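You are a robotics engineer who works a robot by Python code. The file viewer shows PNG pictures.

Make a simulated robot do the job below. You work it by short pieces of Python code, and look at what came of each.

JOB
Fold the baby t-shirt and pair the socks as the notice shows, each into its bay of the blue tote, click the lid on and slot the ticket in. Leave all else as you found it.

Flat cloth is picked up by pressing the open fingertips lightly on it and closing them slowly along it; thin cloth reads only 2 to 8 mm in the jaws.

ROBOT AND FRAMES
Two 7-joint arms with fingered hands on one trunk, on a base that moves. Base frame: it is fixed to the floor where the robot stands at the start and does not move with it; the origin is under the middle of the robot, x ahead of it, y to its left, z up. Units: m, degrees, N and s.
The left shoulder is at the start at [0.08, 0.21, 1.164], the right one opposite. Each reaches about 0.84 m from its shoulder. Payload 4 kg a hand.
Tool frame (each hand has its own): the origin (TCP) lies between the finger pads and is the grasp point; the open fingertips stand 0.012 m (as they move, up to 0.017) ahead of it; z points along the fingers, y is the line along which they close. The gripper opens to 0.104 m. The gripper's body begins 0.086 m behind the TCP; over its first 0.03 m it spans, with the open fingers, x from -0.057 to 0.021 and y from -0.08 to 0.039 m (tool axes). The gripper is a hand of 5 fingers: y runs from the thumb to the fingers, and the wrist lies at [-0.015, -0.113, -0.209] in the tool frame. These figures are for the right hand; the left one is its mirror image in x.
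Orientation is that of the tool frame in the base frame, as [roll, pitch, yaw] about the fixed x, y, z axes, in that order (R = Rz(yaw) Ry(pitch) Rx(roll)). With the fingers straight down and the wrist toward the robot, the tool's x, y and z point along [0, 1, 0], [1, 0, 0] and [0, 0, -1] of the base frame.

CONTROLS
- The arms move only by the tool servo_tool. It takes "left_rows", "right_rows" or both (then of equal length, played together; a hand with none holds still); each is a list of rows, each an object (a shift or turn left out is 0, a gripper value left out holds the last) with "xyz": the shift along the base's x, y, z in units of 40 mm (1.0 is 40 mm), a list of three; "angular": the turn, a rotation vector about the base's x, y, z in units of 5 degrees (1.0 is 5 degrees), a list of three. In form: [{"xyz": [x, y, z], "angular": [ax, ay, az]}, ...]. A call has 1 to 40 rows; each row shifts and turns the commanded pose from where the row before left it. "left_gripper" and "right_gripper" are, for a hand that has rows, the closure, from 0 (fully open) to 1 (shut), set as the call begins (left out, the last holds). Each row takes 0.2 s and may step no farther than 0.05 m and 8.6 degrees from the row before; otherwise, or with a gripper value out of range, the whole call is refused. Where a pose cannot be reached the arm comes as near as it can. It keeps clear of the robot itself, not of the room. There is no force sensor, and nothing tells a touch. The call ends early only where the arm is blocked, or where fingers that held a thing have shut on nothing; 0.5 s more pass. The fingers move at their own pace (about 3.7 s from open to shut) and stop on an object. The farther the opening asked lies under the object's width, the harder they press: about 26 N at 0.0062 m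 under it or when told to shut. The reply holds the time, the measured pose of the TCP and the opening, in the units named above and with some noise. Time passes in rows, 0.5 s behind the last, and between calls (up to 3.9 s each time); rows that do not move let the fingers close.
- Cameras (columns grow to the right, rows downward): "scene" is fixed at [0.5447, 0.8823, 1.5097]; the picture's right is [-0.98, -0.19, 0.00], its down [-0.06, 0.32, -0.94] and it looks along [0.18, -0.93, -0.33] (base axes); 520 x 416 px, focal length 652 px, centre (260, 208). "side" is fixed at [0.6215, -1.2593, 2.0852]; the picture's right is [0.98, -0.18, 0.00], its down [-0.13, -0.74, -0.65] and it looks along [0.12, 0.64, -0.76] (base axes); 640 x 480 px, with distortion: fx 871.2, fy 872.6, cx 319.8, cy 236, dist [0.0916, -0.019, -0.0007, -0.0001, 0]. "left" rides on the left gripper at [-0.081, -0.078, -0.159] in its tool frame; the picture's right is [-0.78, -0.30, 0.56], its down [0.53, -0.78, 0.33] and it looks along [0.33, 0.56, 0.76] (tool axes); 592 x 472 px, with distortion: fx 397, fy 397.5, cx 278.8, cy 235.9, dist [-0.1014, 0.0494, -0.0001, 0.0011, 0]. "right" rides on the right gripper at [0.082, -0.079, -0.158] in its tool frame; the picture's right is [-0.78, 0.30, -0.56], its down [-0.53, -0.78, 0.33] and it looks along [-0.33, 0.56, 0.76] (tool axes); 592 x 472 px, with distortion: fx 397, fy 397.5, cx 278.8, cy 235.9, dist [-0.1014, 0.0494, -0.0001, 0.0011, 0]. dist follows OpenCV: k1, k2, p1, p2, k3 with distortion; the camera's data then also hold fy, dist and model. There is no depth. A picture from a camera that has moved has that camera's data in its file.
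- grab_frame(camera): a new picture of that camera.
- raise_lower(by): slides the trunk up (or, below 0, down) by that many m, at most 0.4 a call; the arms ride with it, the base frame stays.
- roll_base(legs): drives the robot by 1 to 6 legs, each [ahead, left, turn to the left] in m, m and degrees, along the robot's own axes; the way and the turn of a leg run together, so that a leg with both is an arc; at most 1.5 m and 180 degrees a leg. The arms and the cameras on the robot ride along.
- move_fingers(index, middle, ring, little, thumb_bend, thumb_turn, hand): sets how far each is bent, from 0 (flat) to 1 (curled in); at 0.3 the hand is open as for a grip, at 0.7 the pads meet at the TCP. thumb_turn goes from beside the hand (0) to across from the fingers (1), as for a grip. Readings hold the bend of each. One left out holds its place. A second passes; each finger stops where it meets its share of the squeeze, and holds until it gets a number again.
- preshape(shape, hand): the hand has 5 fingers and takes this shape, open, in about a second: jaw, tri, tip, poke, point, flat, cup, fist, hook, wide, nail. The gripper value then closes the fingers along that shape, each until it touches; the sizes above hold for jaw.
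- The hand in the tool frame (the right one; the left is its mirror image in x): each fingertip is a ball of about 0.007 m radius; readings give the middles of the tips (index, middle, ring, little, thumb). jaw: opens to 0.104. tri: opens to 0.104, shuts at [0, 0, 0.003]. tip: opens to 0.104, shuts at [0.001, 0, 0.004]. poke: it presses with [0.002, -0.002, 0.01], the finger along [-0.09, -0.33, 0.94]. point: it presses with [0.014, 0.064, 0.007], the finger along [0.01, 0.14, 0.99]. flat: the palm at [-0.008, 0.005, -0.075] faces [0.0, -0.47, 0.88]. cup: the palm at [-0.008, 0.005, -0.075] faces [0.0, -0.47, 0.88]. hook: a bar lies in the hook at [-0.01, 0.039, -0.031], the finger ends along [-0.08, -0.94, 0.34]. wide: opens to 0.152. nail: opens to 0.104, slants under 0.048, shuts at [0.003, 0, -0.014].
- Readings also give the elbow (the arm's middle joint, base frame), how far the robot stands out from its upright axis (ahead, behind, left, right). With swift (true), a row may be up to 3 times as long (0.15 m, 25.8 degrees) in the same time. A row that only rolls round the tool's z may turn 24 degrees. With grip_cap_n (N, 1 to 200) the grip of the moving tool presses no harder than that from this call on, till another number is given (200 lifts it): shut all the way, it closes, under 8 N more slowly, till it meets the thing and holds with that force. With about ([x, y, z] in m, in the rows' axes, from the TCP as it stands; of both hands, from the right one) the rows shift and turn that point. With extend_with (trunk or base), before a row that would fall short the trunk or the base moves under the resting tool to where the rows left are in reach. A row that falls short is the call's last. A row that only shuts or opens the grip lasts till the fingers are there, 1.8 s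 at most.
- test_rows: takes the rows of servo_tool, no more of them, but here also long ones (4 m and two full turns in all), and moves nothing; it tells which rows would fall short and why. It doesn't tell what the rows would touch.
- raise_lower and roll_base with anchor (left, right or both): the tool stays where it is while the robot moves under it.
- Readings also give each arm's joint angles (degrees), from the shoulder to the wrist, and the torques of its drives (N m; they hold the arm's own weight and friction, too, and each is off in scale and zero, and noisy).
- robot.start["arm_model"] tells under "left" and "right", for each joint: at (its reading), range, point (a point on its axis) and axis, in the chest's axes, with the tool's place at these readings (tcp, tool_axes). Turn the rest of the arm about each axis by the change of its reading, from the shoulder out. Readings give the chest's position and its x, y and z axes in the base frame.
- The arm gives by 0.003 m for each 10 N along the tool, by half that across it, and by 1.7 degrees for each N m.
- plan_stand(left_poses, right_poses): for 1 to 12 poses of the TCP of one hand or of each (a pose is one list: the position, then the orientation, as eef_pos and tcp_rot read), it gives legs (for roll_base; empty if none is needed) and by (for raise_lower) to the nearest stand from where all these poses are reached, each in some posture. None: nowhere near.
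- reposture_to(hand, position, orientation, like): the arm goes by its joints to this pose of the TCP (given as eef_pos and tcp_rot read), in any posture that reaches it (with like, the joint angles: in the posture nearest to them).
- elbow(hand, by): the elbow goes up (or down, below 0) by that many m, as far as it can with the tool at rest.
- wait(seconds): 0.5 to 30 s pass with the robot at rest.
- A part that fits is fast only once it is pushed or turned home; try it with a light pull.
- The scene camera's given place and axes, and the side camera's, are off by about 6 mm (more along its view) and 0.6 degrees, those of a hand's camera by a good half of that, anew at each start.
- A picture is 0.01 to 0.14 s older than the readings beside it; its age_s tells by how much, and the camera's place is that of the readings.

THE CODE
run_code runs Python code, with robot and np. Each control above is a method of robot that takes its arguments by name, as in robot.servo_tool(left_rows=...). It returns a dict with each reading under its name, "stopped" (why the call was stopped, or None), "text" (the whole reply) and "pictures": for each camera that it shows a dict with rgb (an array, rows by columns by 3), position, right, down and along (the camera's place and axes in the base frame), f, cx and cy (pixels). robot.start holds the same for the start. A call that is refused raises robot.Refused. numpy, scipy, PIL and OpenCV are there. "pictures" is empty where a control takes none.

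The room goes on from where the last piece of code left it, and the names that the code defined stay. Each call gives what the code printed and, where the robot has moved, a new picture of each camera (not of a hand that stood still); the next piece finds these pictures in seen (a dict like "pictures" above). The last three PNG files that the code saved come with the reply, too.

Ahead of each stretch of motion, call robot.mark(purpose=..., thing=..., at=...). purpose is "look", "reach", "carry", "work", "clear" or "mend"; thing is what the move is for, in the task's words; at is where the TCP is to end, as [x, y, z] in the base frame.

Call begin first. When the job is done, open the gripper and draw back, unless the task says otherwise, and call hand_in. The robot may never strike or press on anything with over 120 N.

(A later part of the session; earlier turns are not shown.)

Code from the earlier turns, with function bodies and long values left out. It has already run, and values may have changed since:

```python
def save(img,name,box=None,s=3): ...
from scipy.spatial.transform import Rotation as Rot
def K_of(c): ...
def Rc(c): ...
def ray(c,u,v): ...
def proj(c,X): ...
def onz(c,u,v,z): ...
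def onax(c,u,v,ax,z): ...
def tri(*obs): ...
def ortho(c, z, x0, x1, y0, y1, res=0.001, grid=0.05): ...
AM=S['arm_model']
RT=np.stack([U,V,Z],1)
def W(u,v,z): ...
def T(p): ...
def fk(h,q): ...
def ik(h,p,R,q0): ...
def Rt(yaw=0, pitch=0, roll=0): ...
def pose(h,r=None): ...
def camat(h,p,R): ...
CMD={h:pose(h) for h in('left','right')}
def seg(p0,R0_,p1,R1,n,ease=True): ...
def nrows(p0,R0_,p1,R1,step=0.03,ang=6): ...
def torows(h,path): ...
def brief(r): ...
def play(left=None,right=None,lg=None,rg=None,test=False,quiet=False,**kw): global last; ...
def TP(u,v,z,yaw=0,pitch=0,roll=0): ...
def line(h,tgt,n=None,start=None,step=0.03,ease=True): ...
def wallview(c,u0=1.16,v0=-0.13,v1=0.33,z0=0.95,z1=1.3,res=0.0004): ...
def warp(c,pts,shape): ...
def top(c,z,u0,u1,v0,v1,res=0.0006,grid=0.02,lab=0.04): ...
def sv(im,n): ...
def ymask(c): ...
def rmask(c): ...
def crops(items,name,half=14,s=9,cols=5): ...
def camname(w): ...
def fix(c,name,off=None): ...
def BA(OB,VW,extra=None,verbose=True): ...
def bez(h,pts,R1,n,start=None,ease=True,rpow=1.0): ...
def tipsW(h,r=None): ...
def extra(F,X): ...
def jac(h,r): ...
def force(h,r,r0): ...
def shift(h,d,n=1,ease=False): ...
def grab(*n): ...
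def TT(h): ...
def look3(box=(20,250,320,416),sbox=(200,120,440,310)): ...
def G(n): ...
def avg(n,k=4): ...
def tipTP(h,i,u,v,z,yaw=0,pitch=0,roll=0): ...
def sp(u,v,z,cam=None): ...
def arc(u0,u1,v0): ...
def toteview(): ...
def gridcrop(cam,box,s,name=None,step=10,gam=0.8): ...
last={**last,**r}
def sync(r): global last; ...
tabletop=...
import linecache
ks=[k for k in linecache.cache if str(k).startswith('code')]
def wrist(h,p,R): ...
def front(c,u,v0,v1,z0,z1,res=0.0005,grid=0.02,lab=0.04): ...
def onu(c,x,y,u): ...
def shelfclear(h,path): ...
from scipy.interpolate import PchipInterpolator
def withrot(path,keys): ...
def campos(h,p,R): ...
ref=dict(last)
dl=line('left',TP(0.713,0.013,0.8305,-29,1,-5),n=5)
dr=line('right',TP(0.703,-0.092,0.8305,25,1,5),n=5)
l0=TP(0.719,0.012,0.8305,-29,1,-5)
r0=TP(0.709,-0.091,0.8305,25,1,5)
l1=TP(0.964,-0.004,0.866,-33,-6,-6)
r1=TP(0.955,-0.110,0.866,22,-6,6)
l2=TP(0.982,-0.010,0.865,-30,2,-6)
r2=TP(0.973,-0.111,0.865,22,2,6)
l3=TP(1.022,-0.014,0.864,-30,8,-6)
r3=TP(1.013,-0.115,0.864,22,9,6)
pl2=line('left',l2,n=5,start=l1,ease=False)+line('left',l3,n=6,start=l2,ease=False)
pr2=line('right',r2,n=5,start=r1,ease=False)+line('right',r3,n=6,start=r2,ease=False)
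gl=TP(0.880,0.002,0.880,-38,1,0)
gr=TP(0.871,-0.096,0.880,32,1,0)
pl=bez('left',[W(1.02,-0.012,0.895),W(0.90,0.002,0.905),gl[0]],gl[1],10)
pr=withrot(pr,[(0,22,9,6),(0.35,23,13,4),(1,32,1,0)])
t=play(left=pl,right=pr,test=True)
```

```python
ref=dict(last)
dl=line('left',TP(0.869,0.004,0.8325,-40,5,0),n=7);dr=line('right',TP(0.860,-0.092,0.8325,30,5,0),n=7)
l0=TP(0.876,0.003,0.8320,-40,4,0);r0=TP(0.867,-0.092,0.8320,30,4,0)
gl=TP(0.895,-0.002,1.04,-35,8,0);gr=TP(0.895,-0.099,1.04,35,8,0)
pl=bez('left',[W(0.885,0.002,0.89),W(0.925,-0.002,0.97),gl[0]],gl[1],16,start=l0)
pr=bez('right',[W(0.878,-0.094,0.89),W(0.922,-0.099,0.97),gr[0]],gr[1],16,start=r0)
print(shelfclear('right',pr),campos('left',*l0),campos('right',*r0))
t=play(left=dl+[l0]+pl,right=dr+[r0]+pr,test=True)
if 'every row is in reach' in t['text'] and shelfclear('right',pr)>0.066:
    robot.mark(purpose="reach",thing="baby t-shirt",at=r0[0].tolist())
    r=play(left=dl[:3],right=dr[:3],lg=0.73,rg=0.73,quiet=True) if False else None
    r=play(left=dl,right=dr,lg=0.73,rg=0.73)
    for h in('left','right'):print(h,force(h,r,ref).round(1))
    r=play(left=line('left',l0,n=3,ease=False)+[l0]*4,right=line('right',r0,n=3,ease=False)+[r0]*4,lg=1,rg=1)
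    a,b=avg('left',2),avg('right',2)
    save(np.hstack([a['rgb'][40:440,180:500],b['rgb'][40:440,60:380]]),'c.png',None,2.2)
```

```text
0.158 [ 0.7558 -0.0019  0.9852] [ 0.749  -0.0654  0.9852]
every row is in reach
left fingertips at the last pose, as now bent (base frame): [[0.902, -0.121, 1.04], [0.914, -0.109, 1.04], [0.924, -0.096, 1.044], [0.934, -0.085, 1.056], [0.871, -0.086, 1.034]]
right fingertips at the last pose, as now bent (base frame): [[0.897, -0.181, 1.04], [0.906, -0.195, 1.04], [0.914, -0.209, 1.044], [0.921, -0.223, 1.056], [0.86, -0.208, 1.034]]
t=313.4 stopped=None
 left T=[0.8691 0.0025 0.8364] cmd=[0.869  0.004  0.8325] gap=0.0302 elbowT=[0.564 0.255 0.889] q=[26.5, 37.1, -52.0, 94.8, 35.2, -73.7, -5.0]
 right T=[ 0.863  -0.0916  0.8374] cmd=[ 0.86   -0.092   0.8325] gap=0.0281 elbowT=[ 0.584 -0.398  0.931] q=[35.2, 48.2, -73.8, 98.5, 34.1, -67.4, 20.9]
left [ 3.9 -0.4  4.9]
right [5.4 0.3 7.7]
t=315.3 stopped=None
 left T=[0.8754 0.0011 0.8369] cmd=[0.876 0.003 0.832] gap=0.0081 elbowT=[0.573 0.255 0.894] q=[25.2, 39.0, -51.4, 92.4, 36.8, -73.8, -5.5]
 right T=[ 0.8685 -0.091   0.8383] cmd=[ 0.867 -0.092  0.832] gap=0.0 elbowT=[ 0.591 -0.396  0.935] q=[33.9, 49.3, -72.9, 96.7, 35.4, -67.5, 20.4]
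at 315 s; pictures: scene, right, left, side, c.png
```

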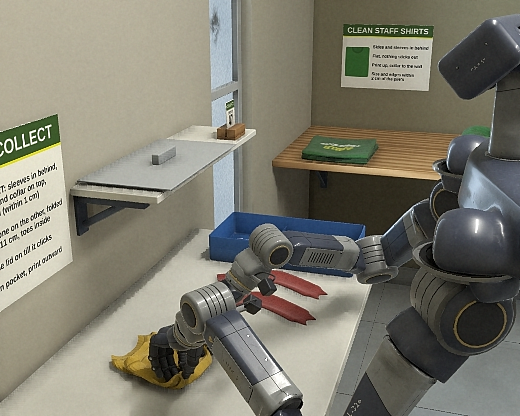

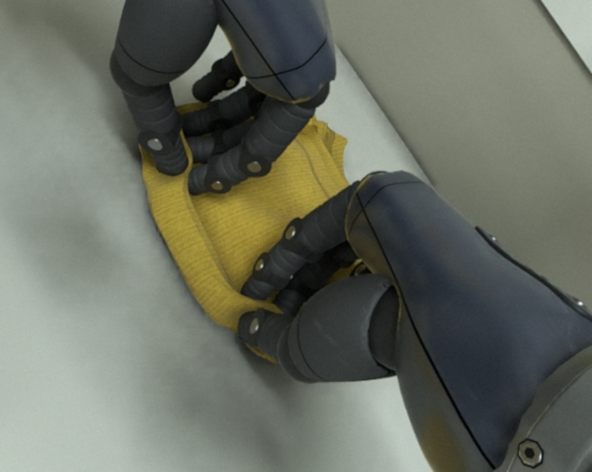

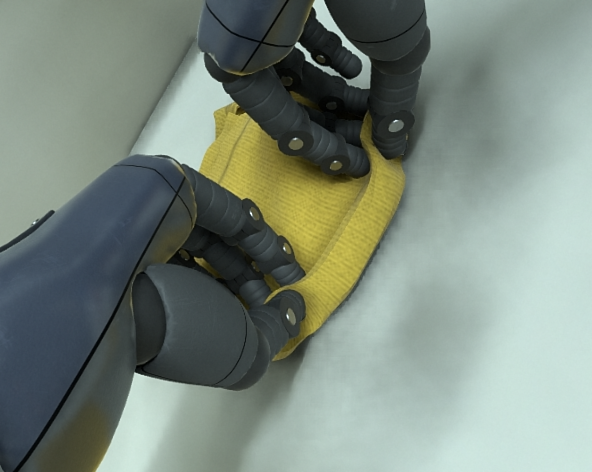

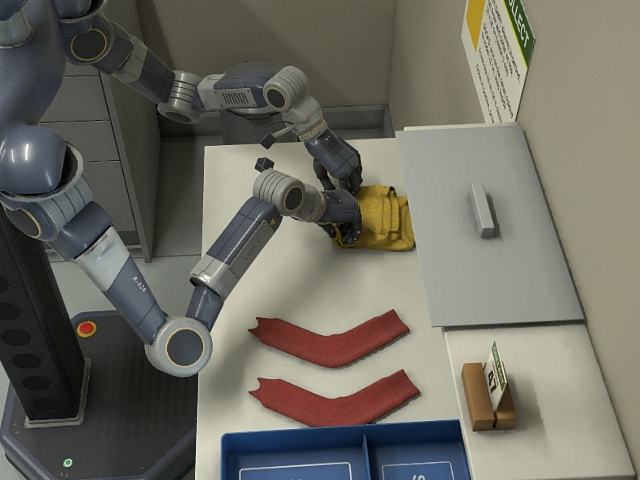

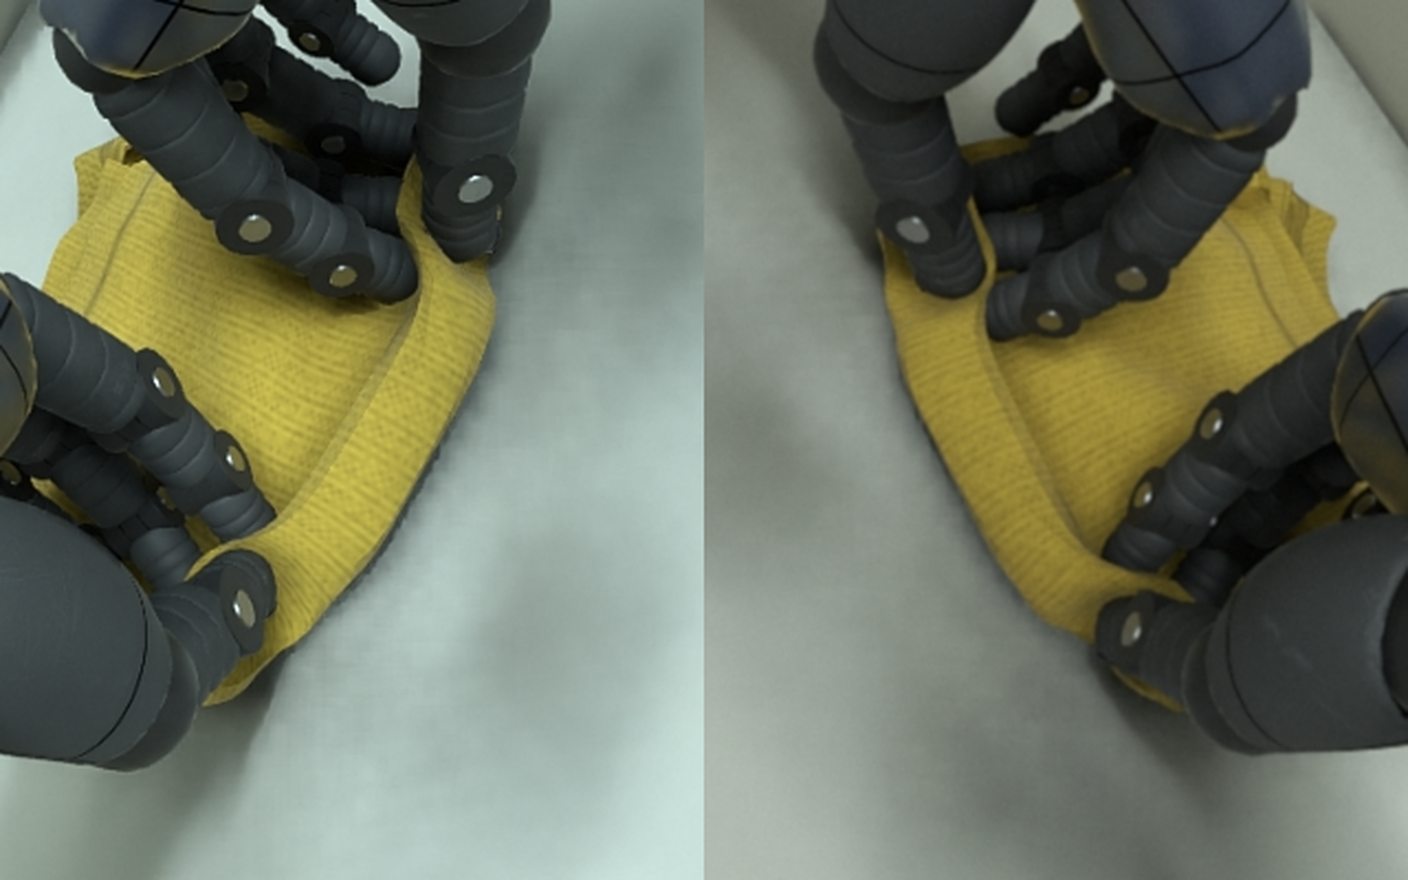

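```python
print(AM['left']['range'],AM['right']['range'],last['trunk travel left (down, up)'],last['robot x, y, heading'],[k for k in last if 'chest' in k])
print(last['left_fingertips'],last['right_fingertips'],last['left_bend'],last['right_bend'])
def six(p,R): return [*p.tolist(),*Rot.from_matrix(R).as_euler('xyz',degrees=True).tolist()]
keys=[(0.63,1.05,12),(0.725,0.93,0),(0.825,0.858,-12),(0.88,0.87,20)]
t=robot.plan_stand(left_poses=[six(*TP(u,-0.582,z,-35,p)) for u,z,p in keys],right_poses=[six(*TP(u,-0.678,z,35,p)) for u,z,p in keys]);print(t['text'])
```

```text
[[-107.0, 107.0], [-66.0, 124.0], [-147.0, 147.0], [2.0, 147.0], [-164.0, 164.0], [-115.0, 115.0], [-172.0, 172.0]] [[-107.0, 107.0], [-66.0, 124.0], [-147.0, 147.0], [2.0, 147.0], [-164.0, 164.0], [-115.0, 115.0], [-172.0, 172.0]] [-0.51, 0.33] [0.3308, -0.0853, -6.6] ['chest position', 'chest axes']
[[-0.0077, 0.0128, 0.0041], [0.012, 0.0102, 0.0032], [0.0269, 0.0072, 0.0009], [0.0429, 0.009, -0.0124], [-0.0035, -0.001, -0.0005]] [[0.008, 0.0093, 0.0038], [-0.0112, 0.0089, 0.0042], [-0.0264, 0.0033, 0.0015], [-0.0428, 0.0038, -0.0123], [0.0023, -0.0052, 0.0034]] [0.65, 0.68, 0.7, 0.7, 0.69, 1.0] [0.67, 0.68, 0.71, 0.71, 0.7, 1.0]
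legs: [[0.225, -0.3, 0.0]]
by: 0.1
at 315 s; pictures: scene, side
```

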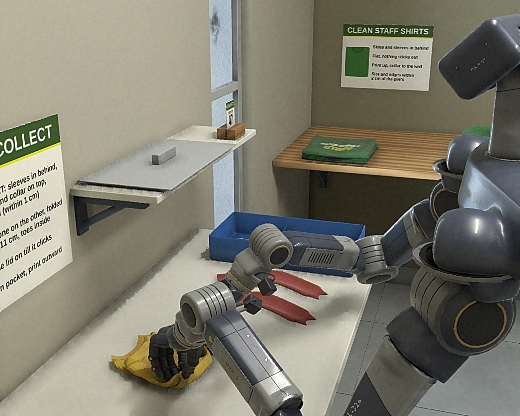

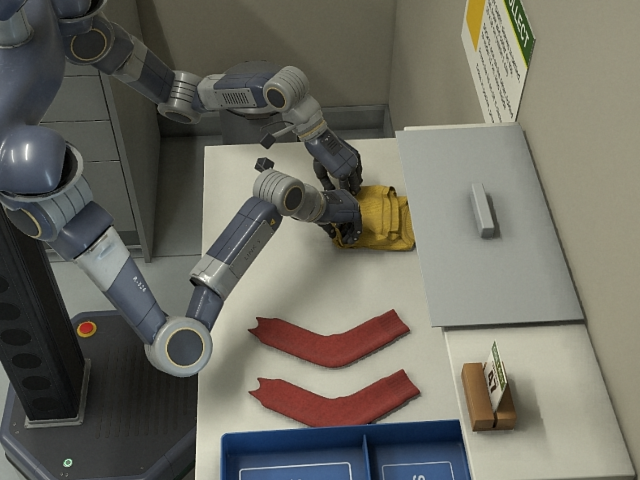

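```python
def keypath(K,n):
    K=np.array(K,float);f=PchipInterpolator(K[:,0],K[:,1:])
    return [TP(*f(K[0,0]+(K[-1,0]-K[0,0])*(i+1)/n)) for i in range(n)]
HS=[((x,0.035,-0.045),0.013) for x in(0.01,-0.02,-0.048)]+[((x,0.02,-0.10),0.022) for x in(0.008,-0.04)]+[((-0.015,-0.03,-0.15),0.04),((-0.015,-0.113,-0.209),0.062),((0.082,-0.079,-0.158),0.028),((0,-0.04,-0.07),0.022),((0,0,0),0.015),((-0.043,0.01,-0.012),0.009)]
def handclear(h,path,lo=(0.953,-0.76,1.108),hi=(1.16,-0.124,1.142)):
    o=1
    for p,R in path:
        for c,rr in HS:
            c=np.array(c)*([-1,1,1] if h=='left' else 1);w=T(p+R@c);o=min(o,np.linalg.norm(w-np.clip(w,lo,hi))-rr)
    return round(o,3)
LAY=[(0,0.625,1.06,10),(2,0.645,1.005,6),(4,0.69,0.965,2),(6,0.725,0.928,-3),(8,0.752,0.892,-8),(10,0.79,0.870,-12),(12,0.822,0.860,-14)]
def lay(h,dv=0,dz=0,n=24,vc=-0.63,K=LAY):
    s=1 if h=='left' else -1
    return keypath([(t,u,vc+s*0.049+dv,z+dz,-s*35,p,0) for t,u,z,p in K],n)
for bv,dz in[(-0.45,0.12),(-0.50,0.12),(-0.50,0.16)]:
    dv=-0.048-bv
    pl=line('left',TP(0.625,-0.581+dv,1.06-dz,-35,10),n=12)+lay('left',dv,-dz);pr=line('right',TP(0.625,-0.679+dv,1.06-dz,35,10),n=12)+lay('right',dv,-dz)
    print(bv,dz);t=play(left=pl,right=pr,test=True)
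```

```text
-0.45 0.12
every row is in reach
left fingertips at the last pose, as now bent (base frame): [[0.801, -0.282, 0.734], [0.812, -0.266, 0.735], [0.82, -0.253, 0.738], [0.834, -0.245, 0.75], [0.795, -0.272, 0.742]]
right fingertips at the last pose, as now bent (base frame): [[0.791, -0.355, 0.734], [0.8, -0.372, 0.734], [0.804, -0.388, 0.739], [0.815, -0.4, 0.751], [0.782, -0.367, 0.739]]
-0.5 0.12
right hand would fall short: row 10, 11, 12 (row 10: the arm would meet the robot's body; short by 0.015 m and 0.0 degrees; another posture of the arm reaches the last pose; with extend_with the robot looks for a place from which the rows are in reach)
left fingertips at the last pose, as now bent (base frame): [[0.807, -0.233, 0.734], [0.817, -0.217, 0.735], [0.825, -0.204, 0.738], [0.84, -0.195, 0.75], [0.801, -0.222, 0.742]]
right fingertips at the last pose, as now bent (base frame): [[0.797, -0.305, 0.734], [0.806, -0.322, 0.734], [0.809, -0.338, 0.739], [0.821, -0.35, 0.751], [0.787, -0.317, 0.739]]
-0.5 0.16
right hand would fall short: row 11, 12 (row 11: the arm would meet the robot's body; short by 0.019 m and 1.0 degrees; another posture of the arm reaches the last pose; with extend_with the robot looks for a place from which the rows are in reach)
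left fingertips at the last pose, as now bent (base frame): [[0.807, -0.233, 0.693], [0.817, -0.217, 0.695], [0.825, -0.204, 0.698], [0.84, -0.195, 0.71], [0.801, -0.222, 0.701]]
right fingertips at the last pose, as now bent (base frame): [[0.797, -0.305, 0.694], [0.806, -0.322, 0.694], [0.809, -0.338, 0.699], [0.821, -0.35, 0.711], [0.787, -0.317, 0.699]]
at 315 s; pictures: scene, side
```

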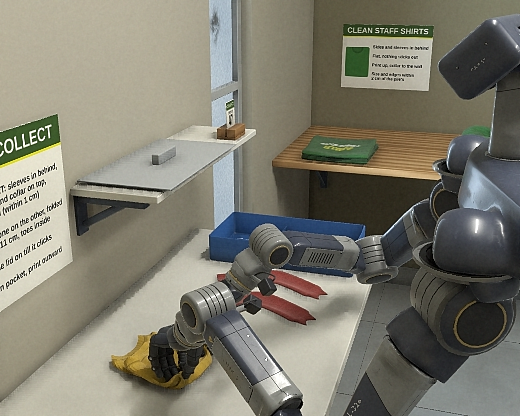

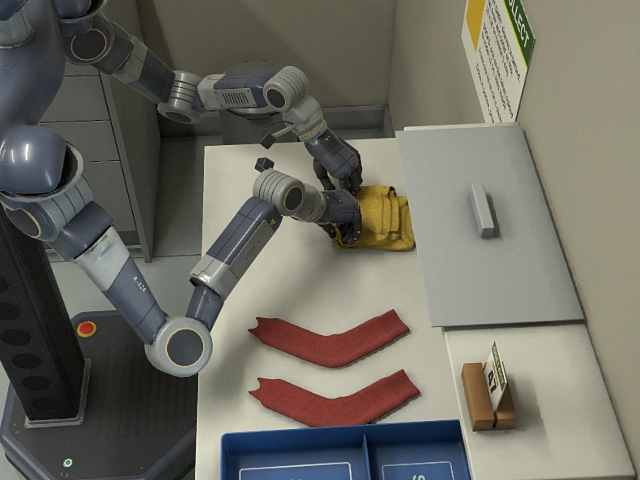

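```python
def lay(h,dv=0,dz=0,n=24,vc=-0.63,K=LAY,du=0):
    s=1 if h=='left' else -1
    return keypath([(t,u+du,vc+s*0.049+dv,z+dz,-s*35,p,0) for t,u,z,p in K],n)
for bu,bv,dz in[(0.25,-0.50,0.0),(0.25,-0.50,0.08)]:
    dv=-0.048-bv;du=0.338-bu
    gl=TP(0.625+du,-0.581+dv,1.06-dz,-35,10);gr=TP(0.625+du,-0.679+dv,1.06-dz,35,10)
    pl=bez('left',[W(0.88,0.002,0.92),W(0.84,-0.03,1.04-dz),gl[0]],gl[1],16)+lay('left',dv,-dz,du=du)
    pr=bez('right',[W(0.872,-0.093,0.92),W(0.837,-0.127,1.04-dz),gr[0]],gr[1],16)+lay('right',dv,-dz,du=du)
    print(bv,dz,handclear('right',pr[:16]));t=play(left=pl,right=pr,test=True)
```

```text
-0.5 0.0 0.071
every row is in reach
left fingertips at the last pose, as now bent (base frame): [[0.894, -0.242, 0.853], [0.905, -0.226, 0.855], [0.913, -0.214, 0.858], [0.927, -0.205, 0.87], [0.888, -0.232, 0.861]]
right fingertips at the last pose, as now bent (base frame): [[0.884, -0.315, 0.854], [0.893, -0.332, 0.854], [0.897, -0.348, 0.859], [0.908, -0.36, 0.871], [0.875, -0.327, 0.859]]
-0.5 0.08 0.092
every row is in reach
left fingertips at the last pose, as now bent (base frame): [[0.894, -0.242, 0.773], [0.905, -0.226, 0.775], [0.913, -0.214, 0.778], [0.927, -0.205, 0.79], [0.888, -0.232, 0.781]]
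right fingertips at the last pose, as now bent (base frame): [[0.884, -0.315, 0.774], [0.893, -0.332, 0.774], [0.897, -0.348, 0.779], [0.908, -0.36, 0.791], [0.875, -0.327, 0.779]]
at 315 s; pictures: scene, side
```

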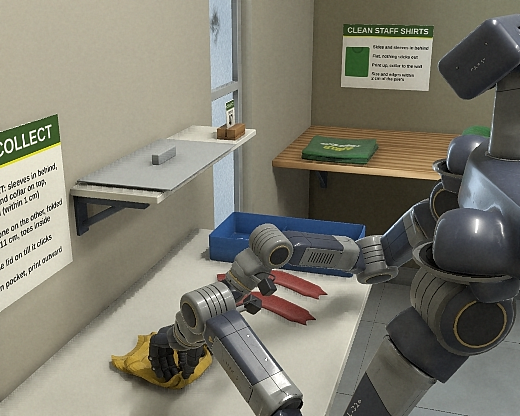

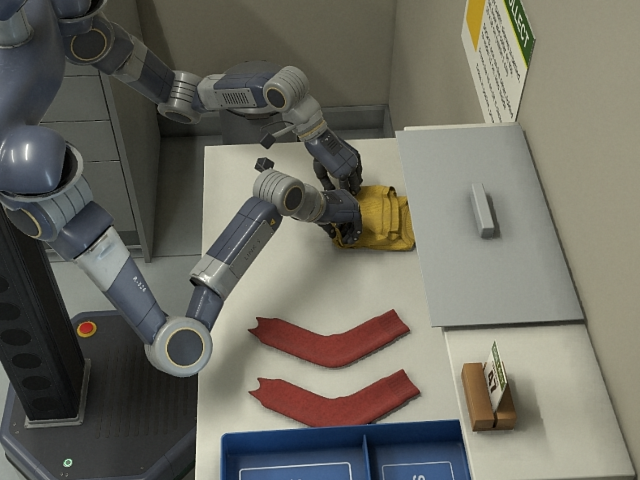

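```python
dv=0.452;du=0.088
gl=TP(0.625+du,-0.581+dv,1.06,-35,10);gr=TP(0.625+du,-0.679+dv,1.06,35,10)
pl=bez('left',[W(0.885,0.002,0.93),W(0.85,-0.02,1.05),gl[0]],gl[1],22)
pr=bez('right',[W(0.878,-0.094,0.93),W(0.847,-0.118,1.05),gr[0]],gr[1],22)
print(handclear('right',pr))
t=play(left=pl,right=pr,test=True)
if 'every row is in reach' in t['text'] and handclear('right',pr)>0.02:
    robot.mark(purpose="carry",thing="baby t-shirt",at=gr[0].tolist())
    r=play(left=pl,right=pr)
    a,b=avg('left',2),avg('right',2);c=avg('scene',3);d=avg('side',3)
    save(np.hstack([a['rgb'],b['rgb']]),'c.png',None,1.2)
    save(c['rgb'],'a.png',(180,180,380,400),4.5);save(d['rgb'],'b.png',(190,120,330,290),6)
```

```text
0.063
every row is in reach
left fingertips at the last pose, as now bent (base frame): [[0.7, -0.222, 1.059], [0.71, -0.205, 1.06], [0.717, -0.192, 1.061], [0.728, -0.18, 1.074], [0.692, -0.21, 1.062]]
right fingertips at the last pose, as now bent (base frame): [[0.69, -0.292, 1.058], [0.699, -0.309, 1.058], [0.701, -0.326, 1.06], [0.708, -0.341, 1.073], [0.68, -0.305, 1.057]]
t=320.2 stopped=None
 left T=[ 0.7124 -0.1322  1.0612] cmd=[ 0.713 -0.129  1.06 ] gap=0.0 elbowT=[0.714 0.196 1.092] q=[2.8, 84.0, -57.6, 114.6, 51.3, -103.0, 58.2]
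 right T=[ 0.7151 -0.2277  1.0609] cmd=[ 0.713 -0.227  1.06 ] gap=0.0 elbowT=[ 0.538 -0.503  1.014] q=[61.1, 69.4, -38.8, 128.1, 84.9, -98.6, 17.9]
at 321 s; pictures: scene, right, left, side, c.png, a.png, b.png
```

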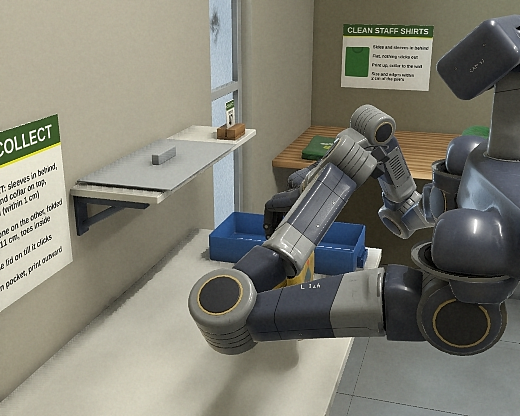

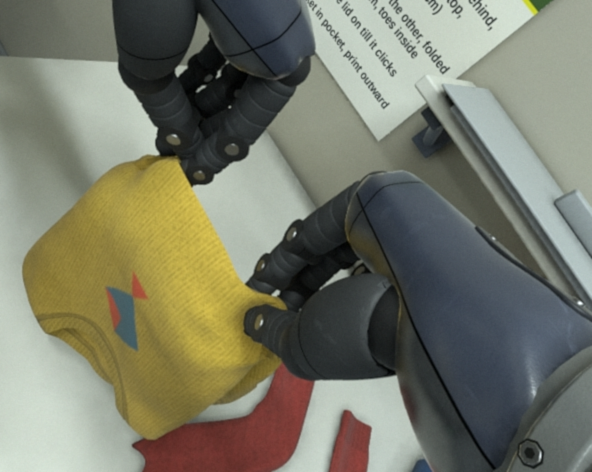

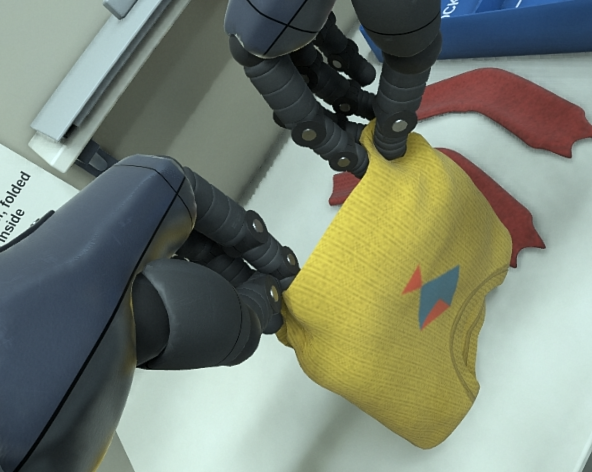

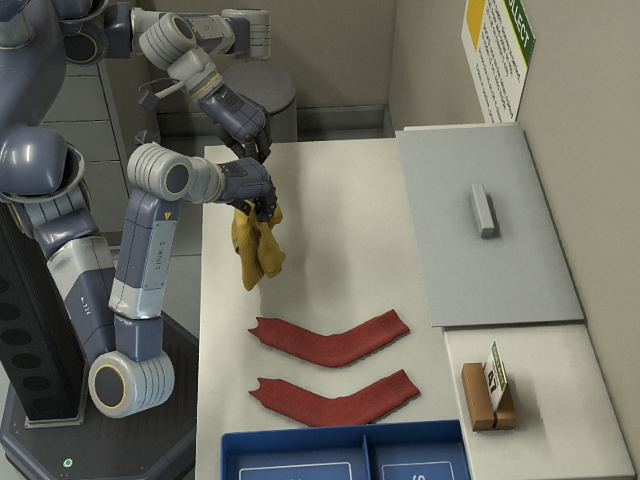

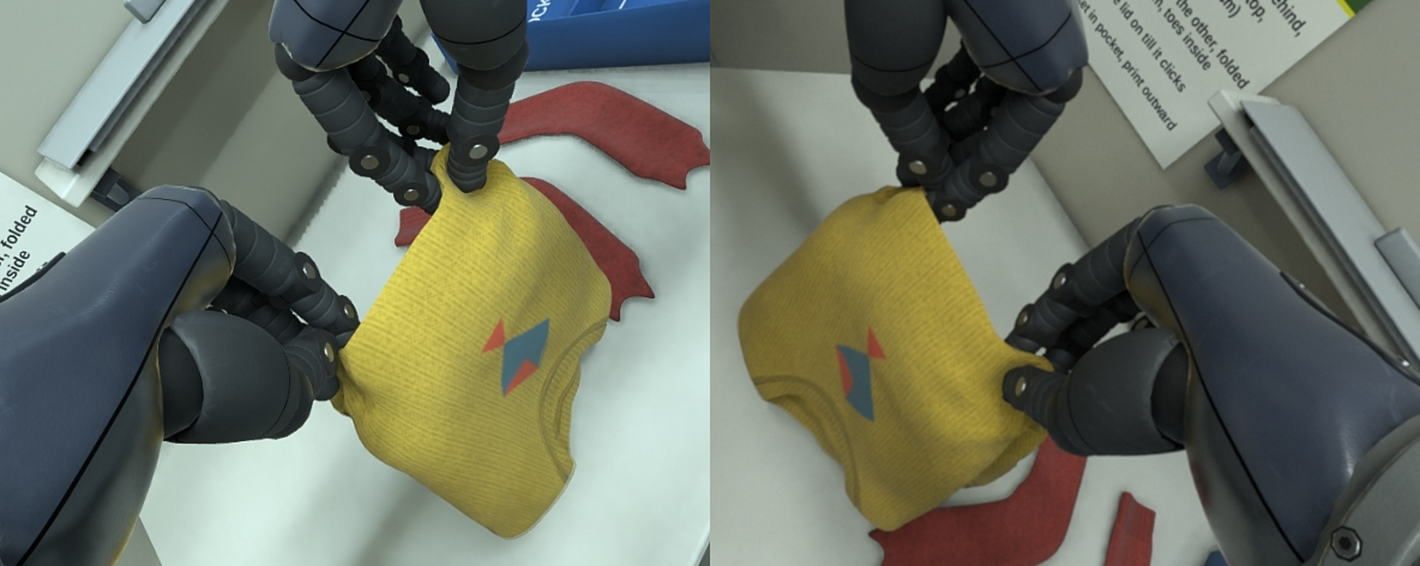

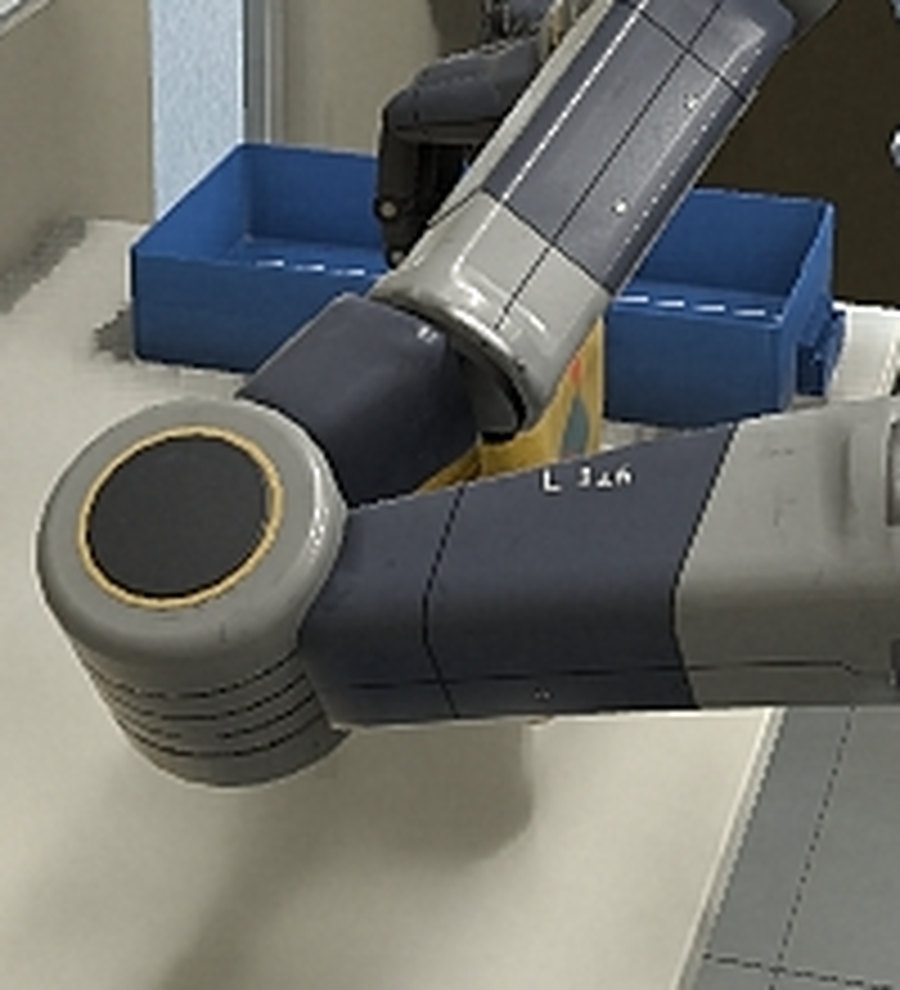

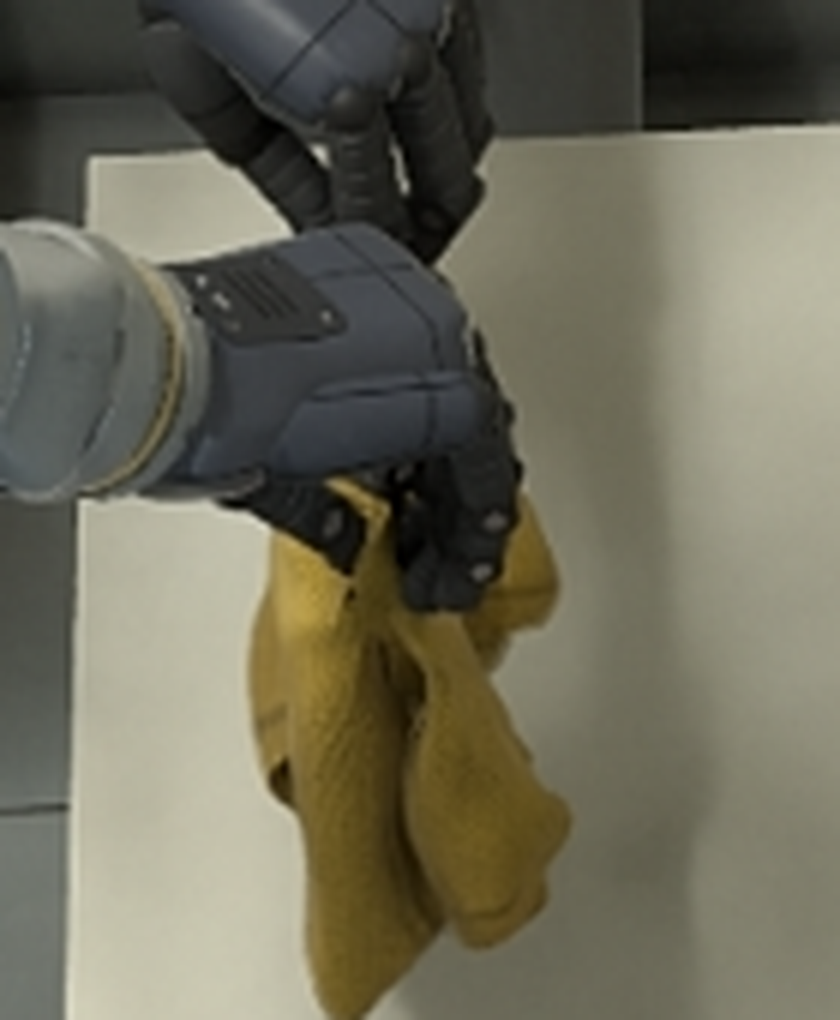

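```python
a,b=avg('left',4),avg('right',4)
gridcrop(a,(260,100,540,470),3,'a.png');gridcrop(b,(0,130,320,460),3,'b.png')
sv(np.hstack([front(a,0.69,-0.29,-0.07,0.84,1.10,0.00035),front(b,0.69,-0.29,-0.07,0.84,1.10,0.00035)]),'c.png')
print(T(tipsW('left')).round(3),T(tipsW('right')).round(3))
```

```text
[[ 0.715 -0.144  1.057]
 [ 0.718 -0.124  1.06 ]
 [ 0.728 -0.11   1.061]
 [ 0.737 -0.097  1.074]
 [ 0.724 -0.139  1.07 ]] [[ 0.719 -0.216  1.059]
 [ 0.729 -0.231  1.058]
 [ 0.732 -0.248  1.061]
 [ 0.74  -0.261  1.073]
 [ 0.712 -0.228  1.058]]
at 322 s; pictures: a.png, b.png, c.png
```

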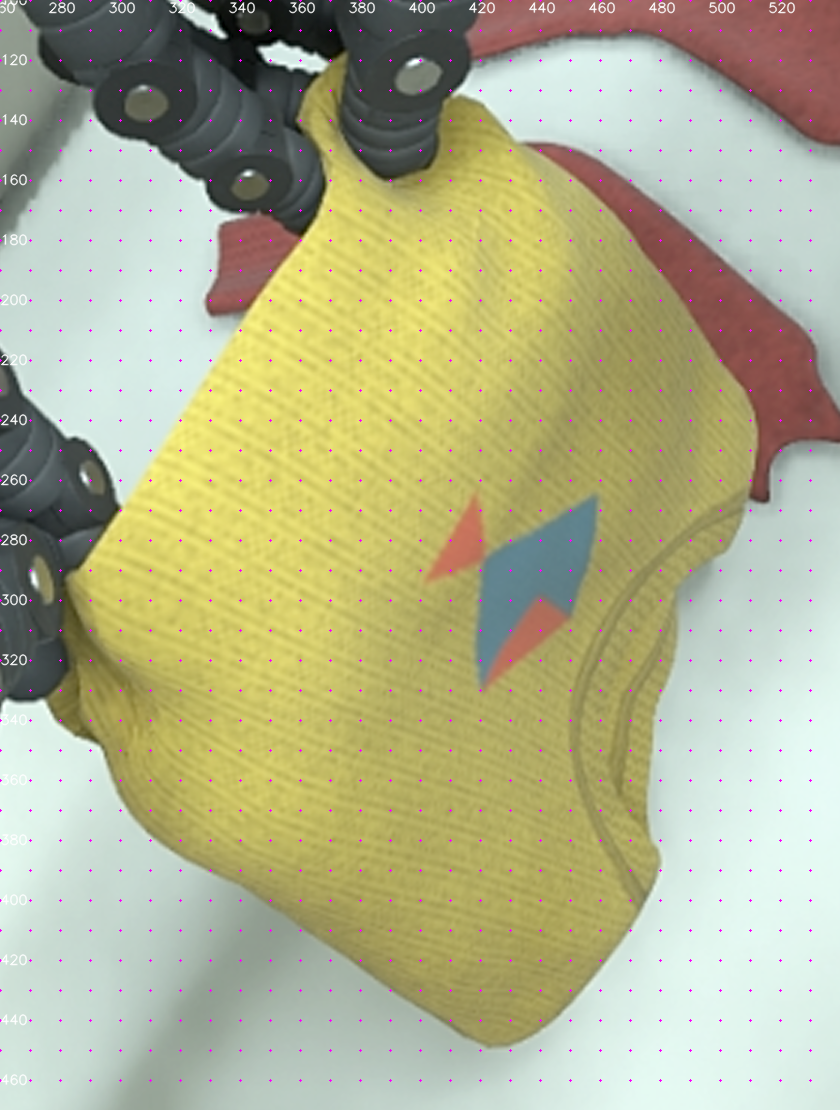

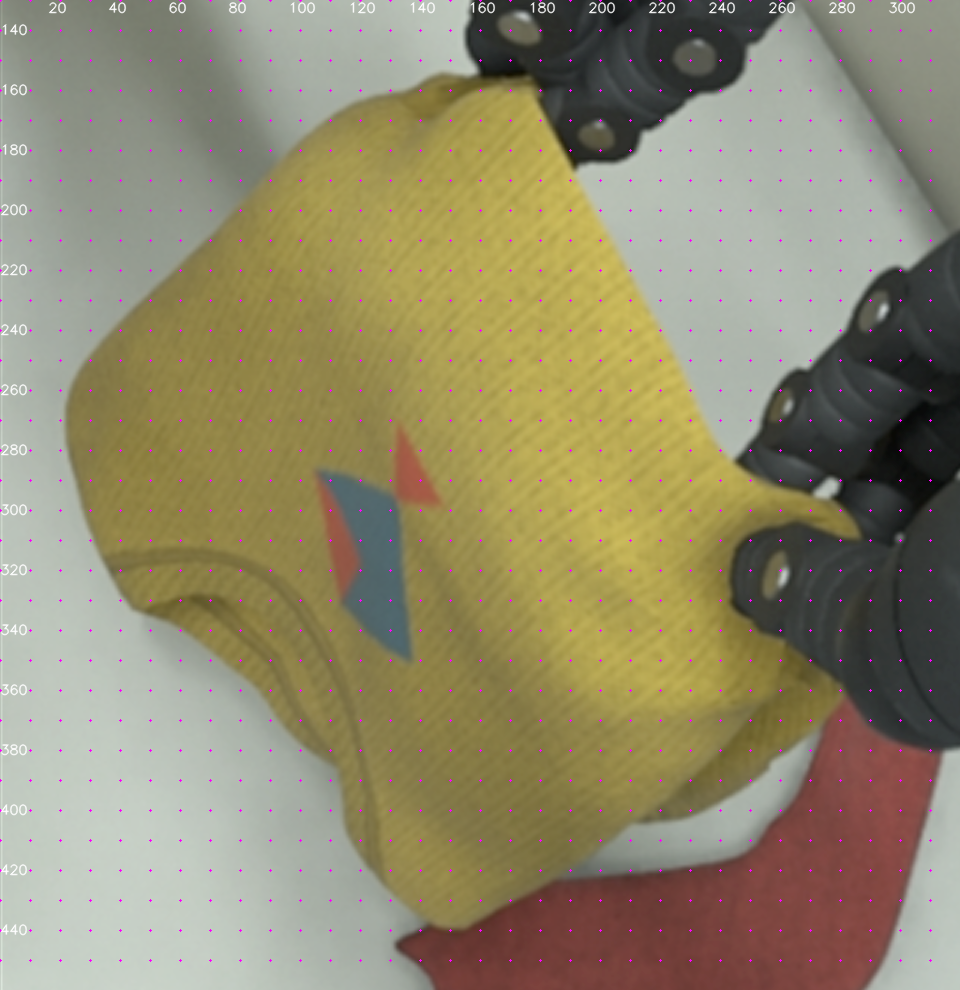

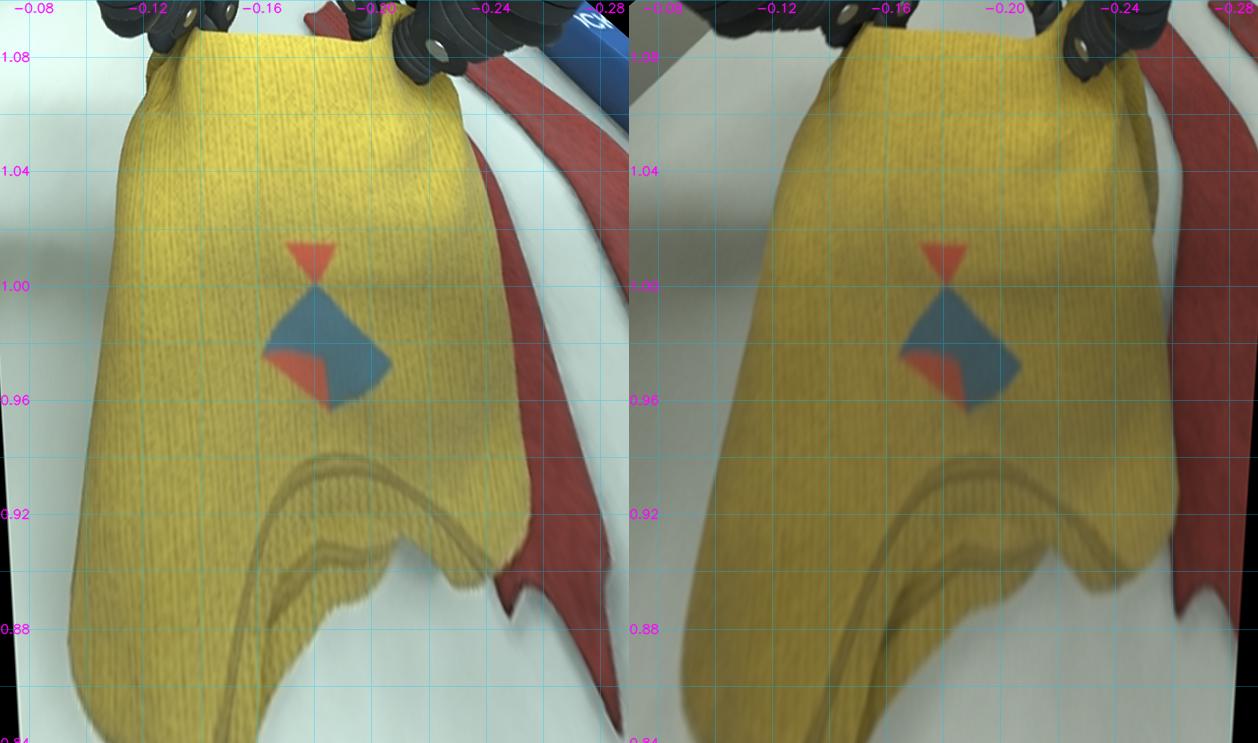

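```python
for nm,(p,q) in dict(tailL=((402,294),(133,270)),tailR=((418,264),(147,299)),nose=((450,306),(114,331)),finL=((420,330),(105,286)),finR=((459,265),(137,351)),seamL=((474,402),(36,320)),seamR=((508,265),(128,422)),colL=((480,385),(46,333)),colR=((502,284),(116,408)),topL=((285,291),(178,157)),topR=((366,170),(243,286))).items():
    X,e=tri((a,*p),(b,*q));print(nm,T(X).round(3),e)
print(last['left_bend'],last['left_fingertips'])
```

```text
tailL [ 0.692 -0.17   1.011] [0.0003, 0.0003]
tailR [ 0.691 -0.188  1.012] [0.0004, 0.0004]
nose [ 0.694 -0.187  0.946] [0.0, 0.0]
finL [ 0.693 -0.162  0.969] [0.0001, 0.0001]
finR [ 0.69  -0.208  0.971] [0.0002, 0.0002]
seamL [ 0.675 -0.143  0.874] [0.0001, 0.0001]
seamR [ 0.694 -0.246  0.889] [0.0001, 0.0001]
colL [ 0.677 -0.156  0.875] [0.0, 0.0]
colR [ 0.695 -0.232  0.881] [0.0002, 0.0002]
topL [ 0.711 -0.139  1.069] [0.0006, 0.0006]
topR [ 0.713 -0.211  1.06 ] [0.0005, 0.0005]
[0.67, 0.72, 0.72, 0.72, 0.79, 1.0] [[-0.0082, 0.0085, 0.0057], [0.0105, -0.0003, 0.0015], [0.0267, 0.0, 0.0004], [0.0426, 0.0018, -0.0123], [0.0011, 0.0144, -0.0061]]
at 322 s; pictures: none, as the robot has not moved
```

```python
robot.mark(purpose="carry",thing="baby t-shirt",at=W(0.595,-0.679,1.06).tolist())
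cl,cr=CMD['left'],CMD['right']
sync(robot.roll_base(legs=[[-0.116,-0.452,0]]))
a,b=avg('left',2),avg('right',2);d=avg('side',3)
save(np.hstack([a['rgb'],b['rgb']]),'c.png',None,1.2)
sv(np.hstack([top(a,0.89,0.60,1.06,-0.76,-0.48,res=0.0005),top(b,0.89,0.60,1.06,-0.76,-0.48,res=0.0005)]),'a.png')
for h in('left','right'):print(Rot.from_matrix(RT.T@CMD[h][1]@Rt(0,0,0).T).as_euler('ZXY',degrees=True))
```

```text
t=325.0 stopped=None
 left T=[ 0.5959 -0.5828  1.0608] cmd=[ 0.5959 -0.5828  1.0608] gap=0.0 elbowT=[ 0.598 -0.257  1.092] q=[3.1, 83.9, -57.5, 114.7, 51.4, -103.0, 58.1]
 right T=[ 0.5974 -0.6783  1.0613] cmd=[ 0.5974 -0.6783  1.0613] gap=0.0 elbowT=[ 0.42  -0.956  1.015] q=[60.9, 69.7, -38.8, 128.1, 85.0, -98.7, 18.2]
base [ 0.2182 -0.4941  0.    ] -6.6 [-0.509, 0.331]
[-35.37  -0.1  -10.  ]
[35.03  0.1  -9.8 ]
at 326 s; pictures: scene, right, left, side, c.png, a.png
```

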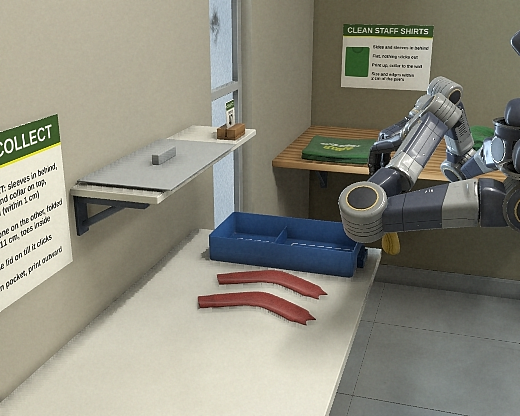

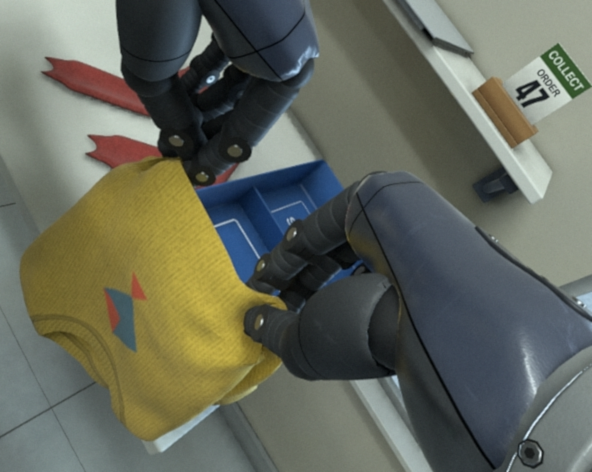

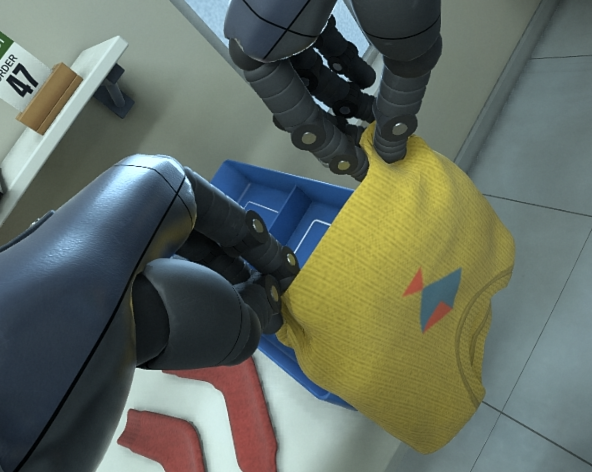

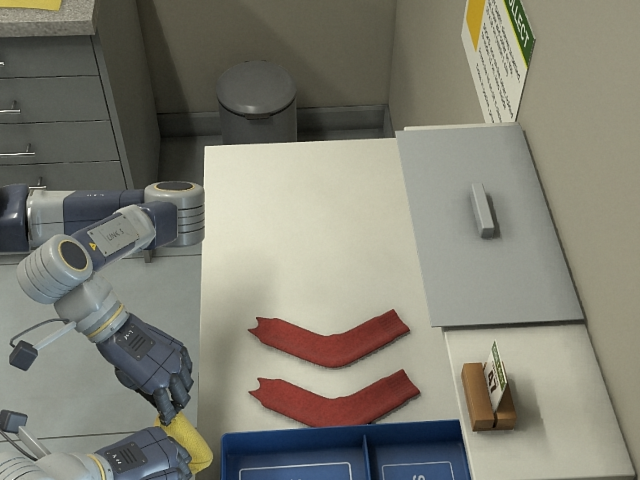

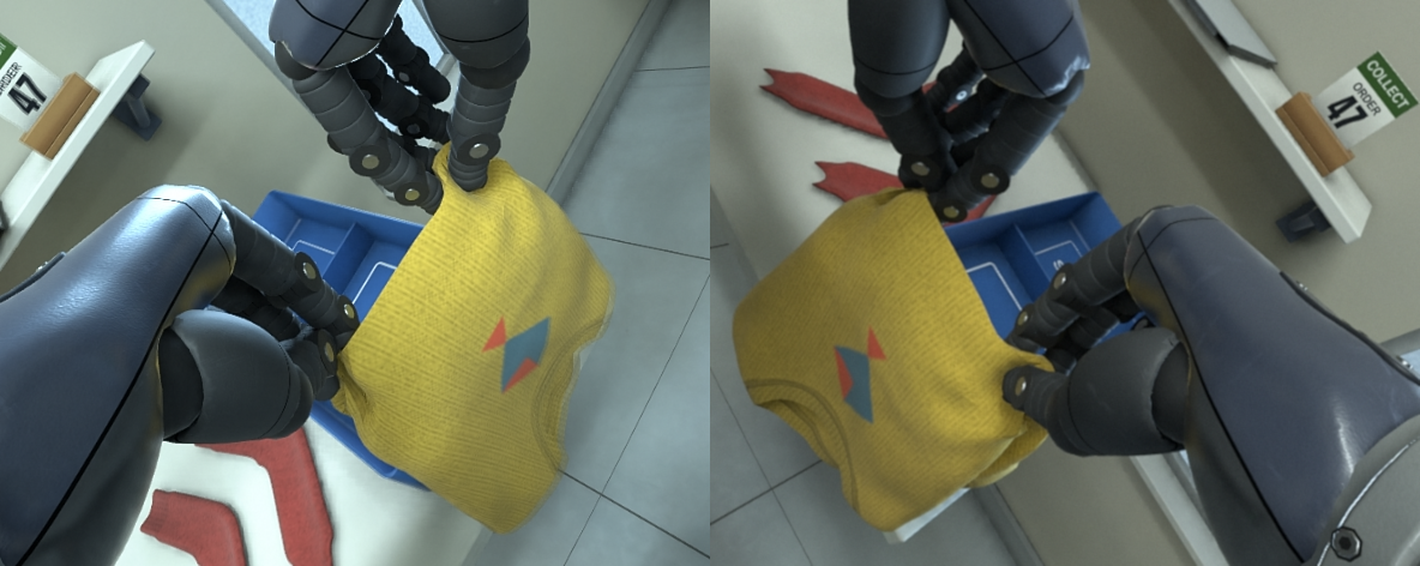

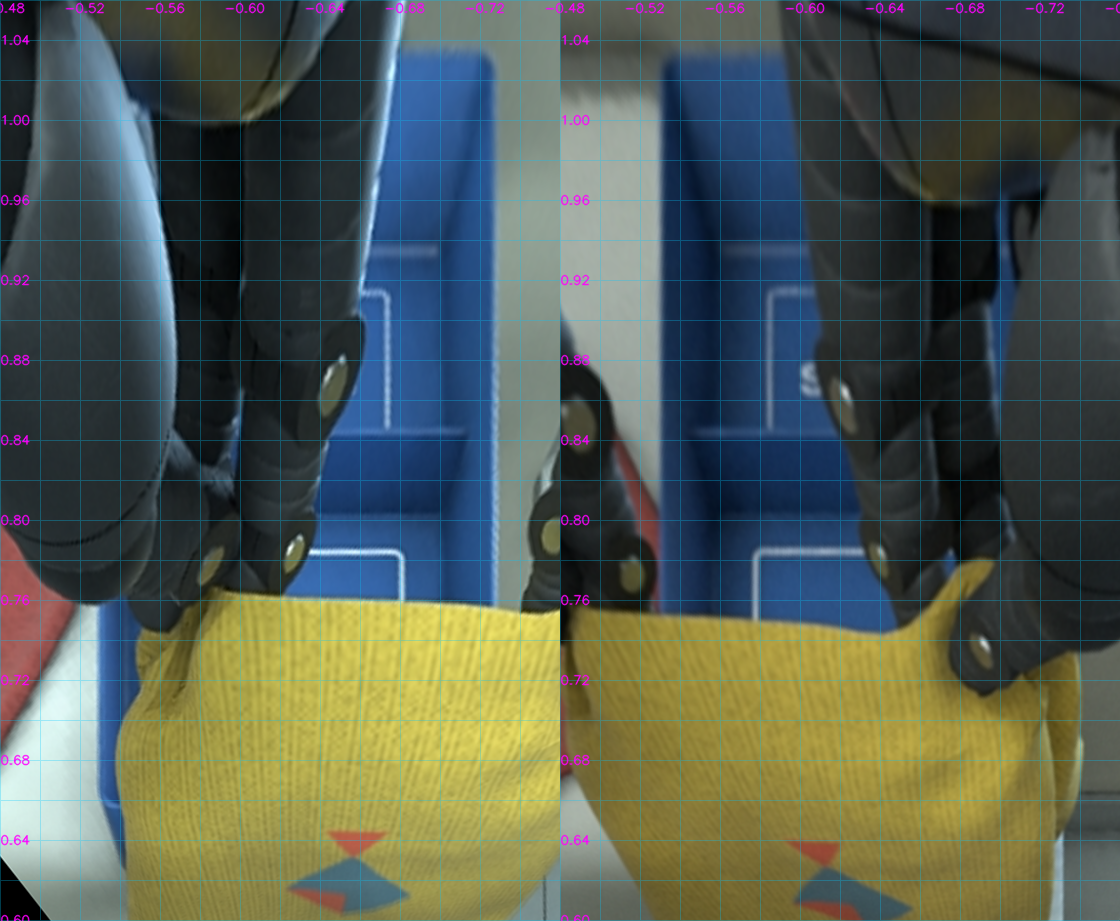

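```python
P6=dict(left=a,right=b,side=d)
LAY=[(0,0.596,1.061,10),(2.5,0.603,1.005,6),(5,0.652,0.982,2),(7.5,0.702,0.953,-2),(10,0.738,0.920,-6),(12.5,0.768,0.892,-9),(15,0.802,0.875,-11),(18,0.836,0.869,-12)]
pl=lay('left',0,0,36,vc=-0.629,K=LAY,du=0.002);pr=lay('right',0,0,36,vc=-0.628,K=LAY,du=-0.001)
t=play(left=pl,right=pr,test=True)
if 'every row is in reach' in t['text']:
    robot.mark(purpose="carry",thing="baby t-shirt",at=pr[-1][0].tolist())
    r=play(left=pl[:19],right=pr[:19])
    a,b=avg('left',2),avg('right',2);c=avg('scene',3);d=avg('side',3)
    save(np.hstack([a['rgb'],b['rgb']]),'c.png',None,1.2)
    save(c['rgb'],'a.png',(250,160,420,300),6);save(d['rgb'],'b.png',(150,370,380,480),5)
```

```text
every row is in reach
left fingertips at the last pose, as now bent (base frame): [[0.769, -0.681, 0.863], [0.775, -0.661, 0.869], [0.786, -0.649, 0.87], [0.8, -0.64, 0.881], [0.78, -0.679, 0.873]]
right fingertips at the last pose, as now bent (base frame): [[0.759, -0.755, 0.862], [0.767, -0.771, 0.863], [0.768, -0.789, 0.869], [0.779, -0.8, 0.88], [0.751, -0.766, 0.868]]
t=331.6 stopped=None
 left T=[ 0.7316 -0.5833  0.9271] cmd=[ 0.7334 -0.58    0.9263] gap=0.0 elbowT=[ 0.584 -0.244  1.042] q=[5.3, 73.6, -67.4, 82.4, 51.5, -82.7, 33.8]
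 right T=[ 0.7288 -0.6776  0.9269] cmd=[ 0.7304 -0.677   0.9263] gap=0.0 elbowT=[ 0.465 -0.913  0.991] q=[47.0, 63.3, -61.0, 98.6, 63.2, -87.7, 1.7]
at 332 s; pictures: scene, right, left, side, c.png, a.png, b.png
```

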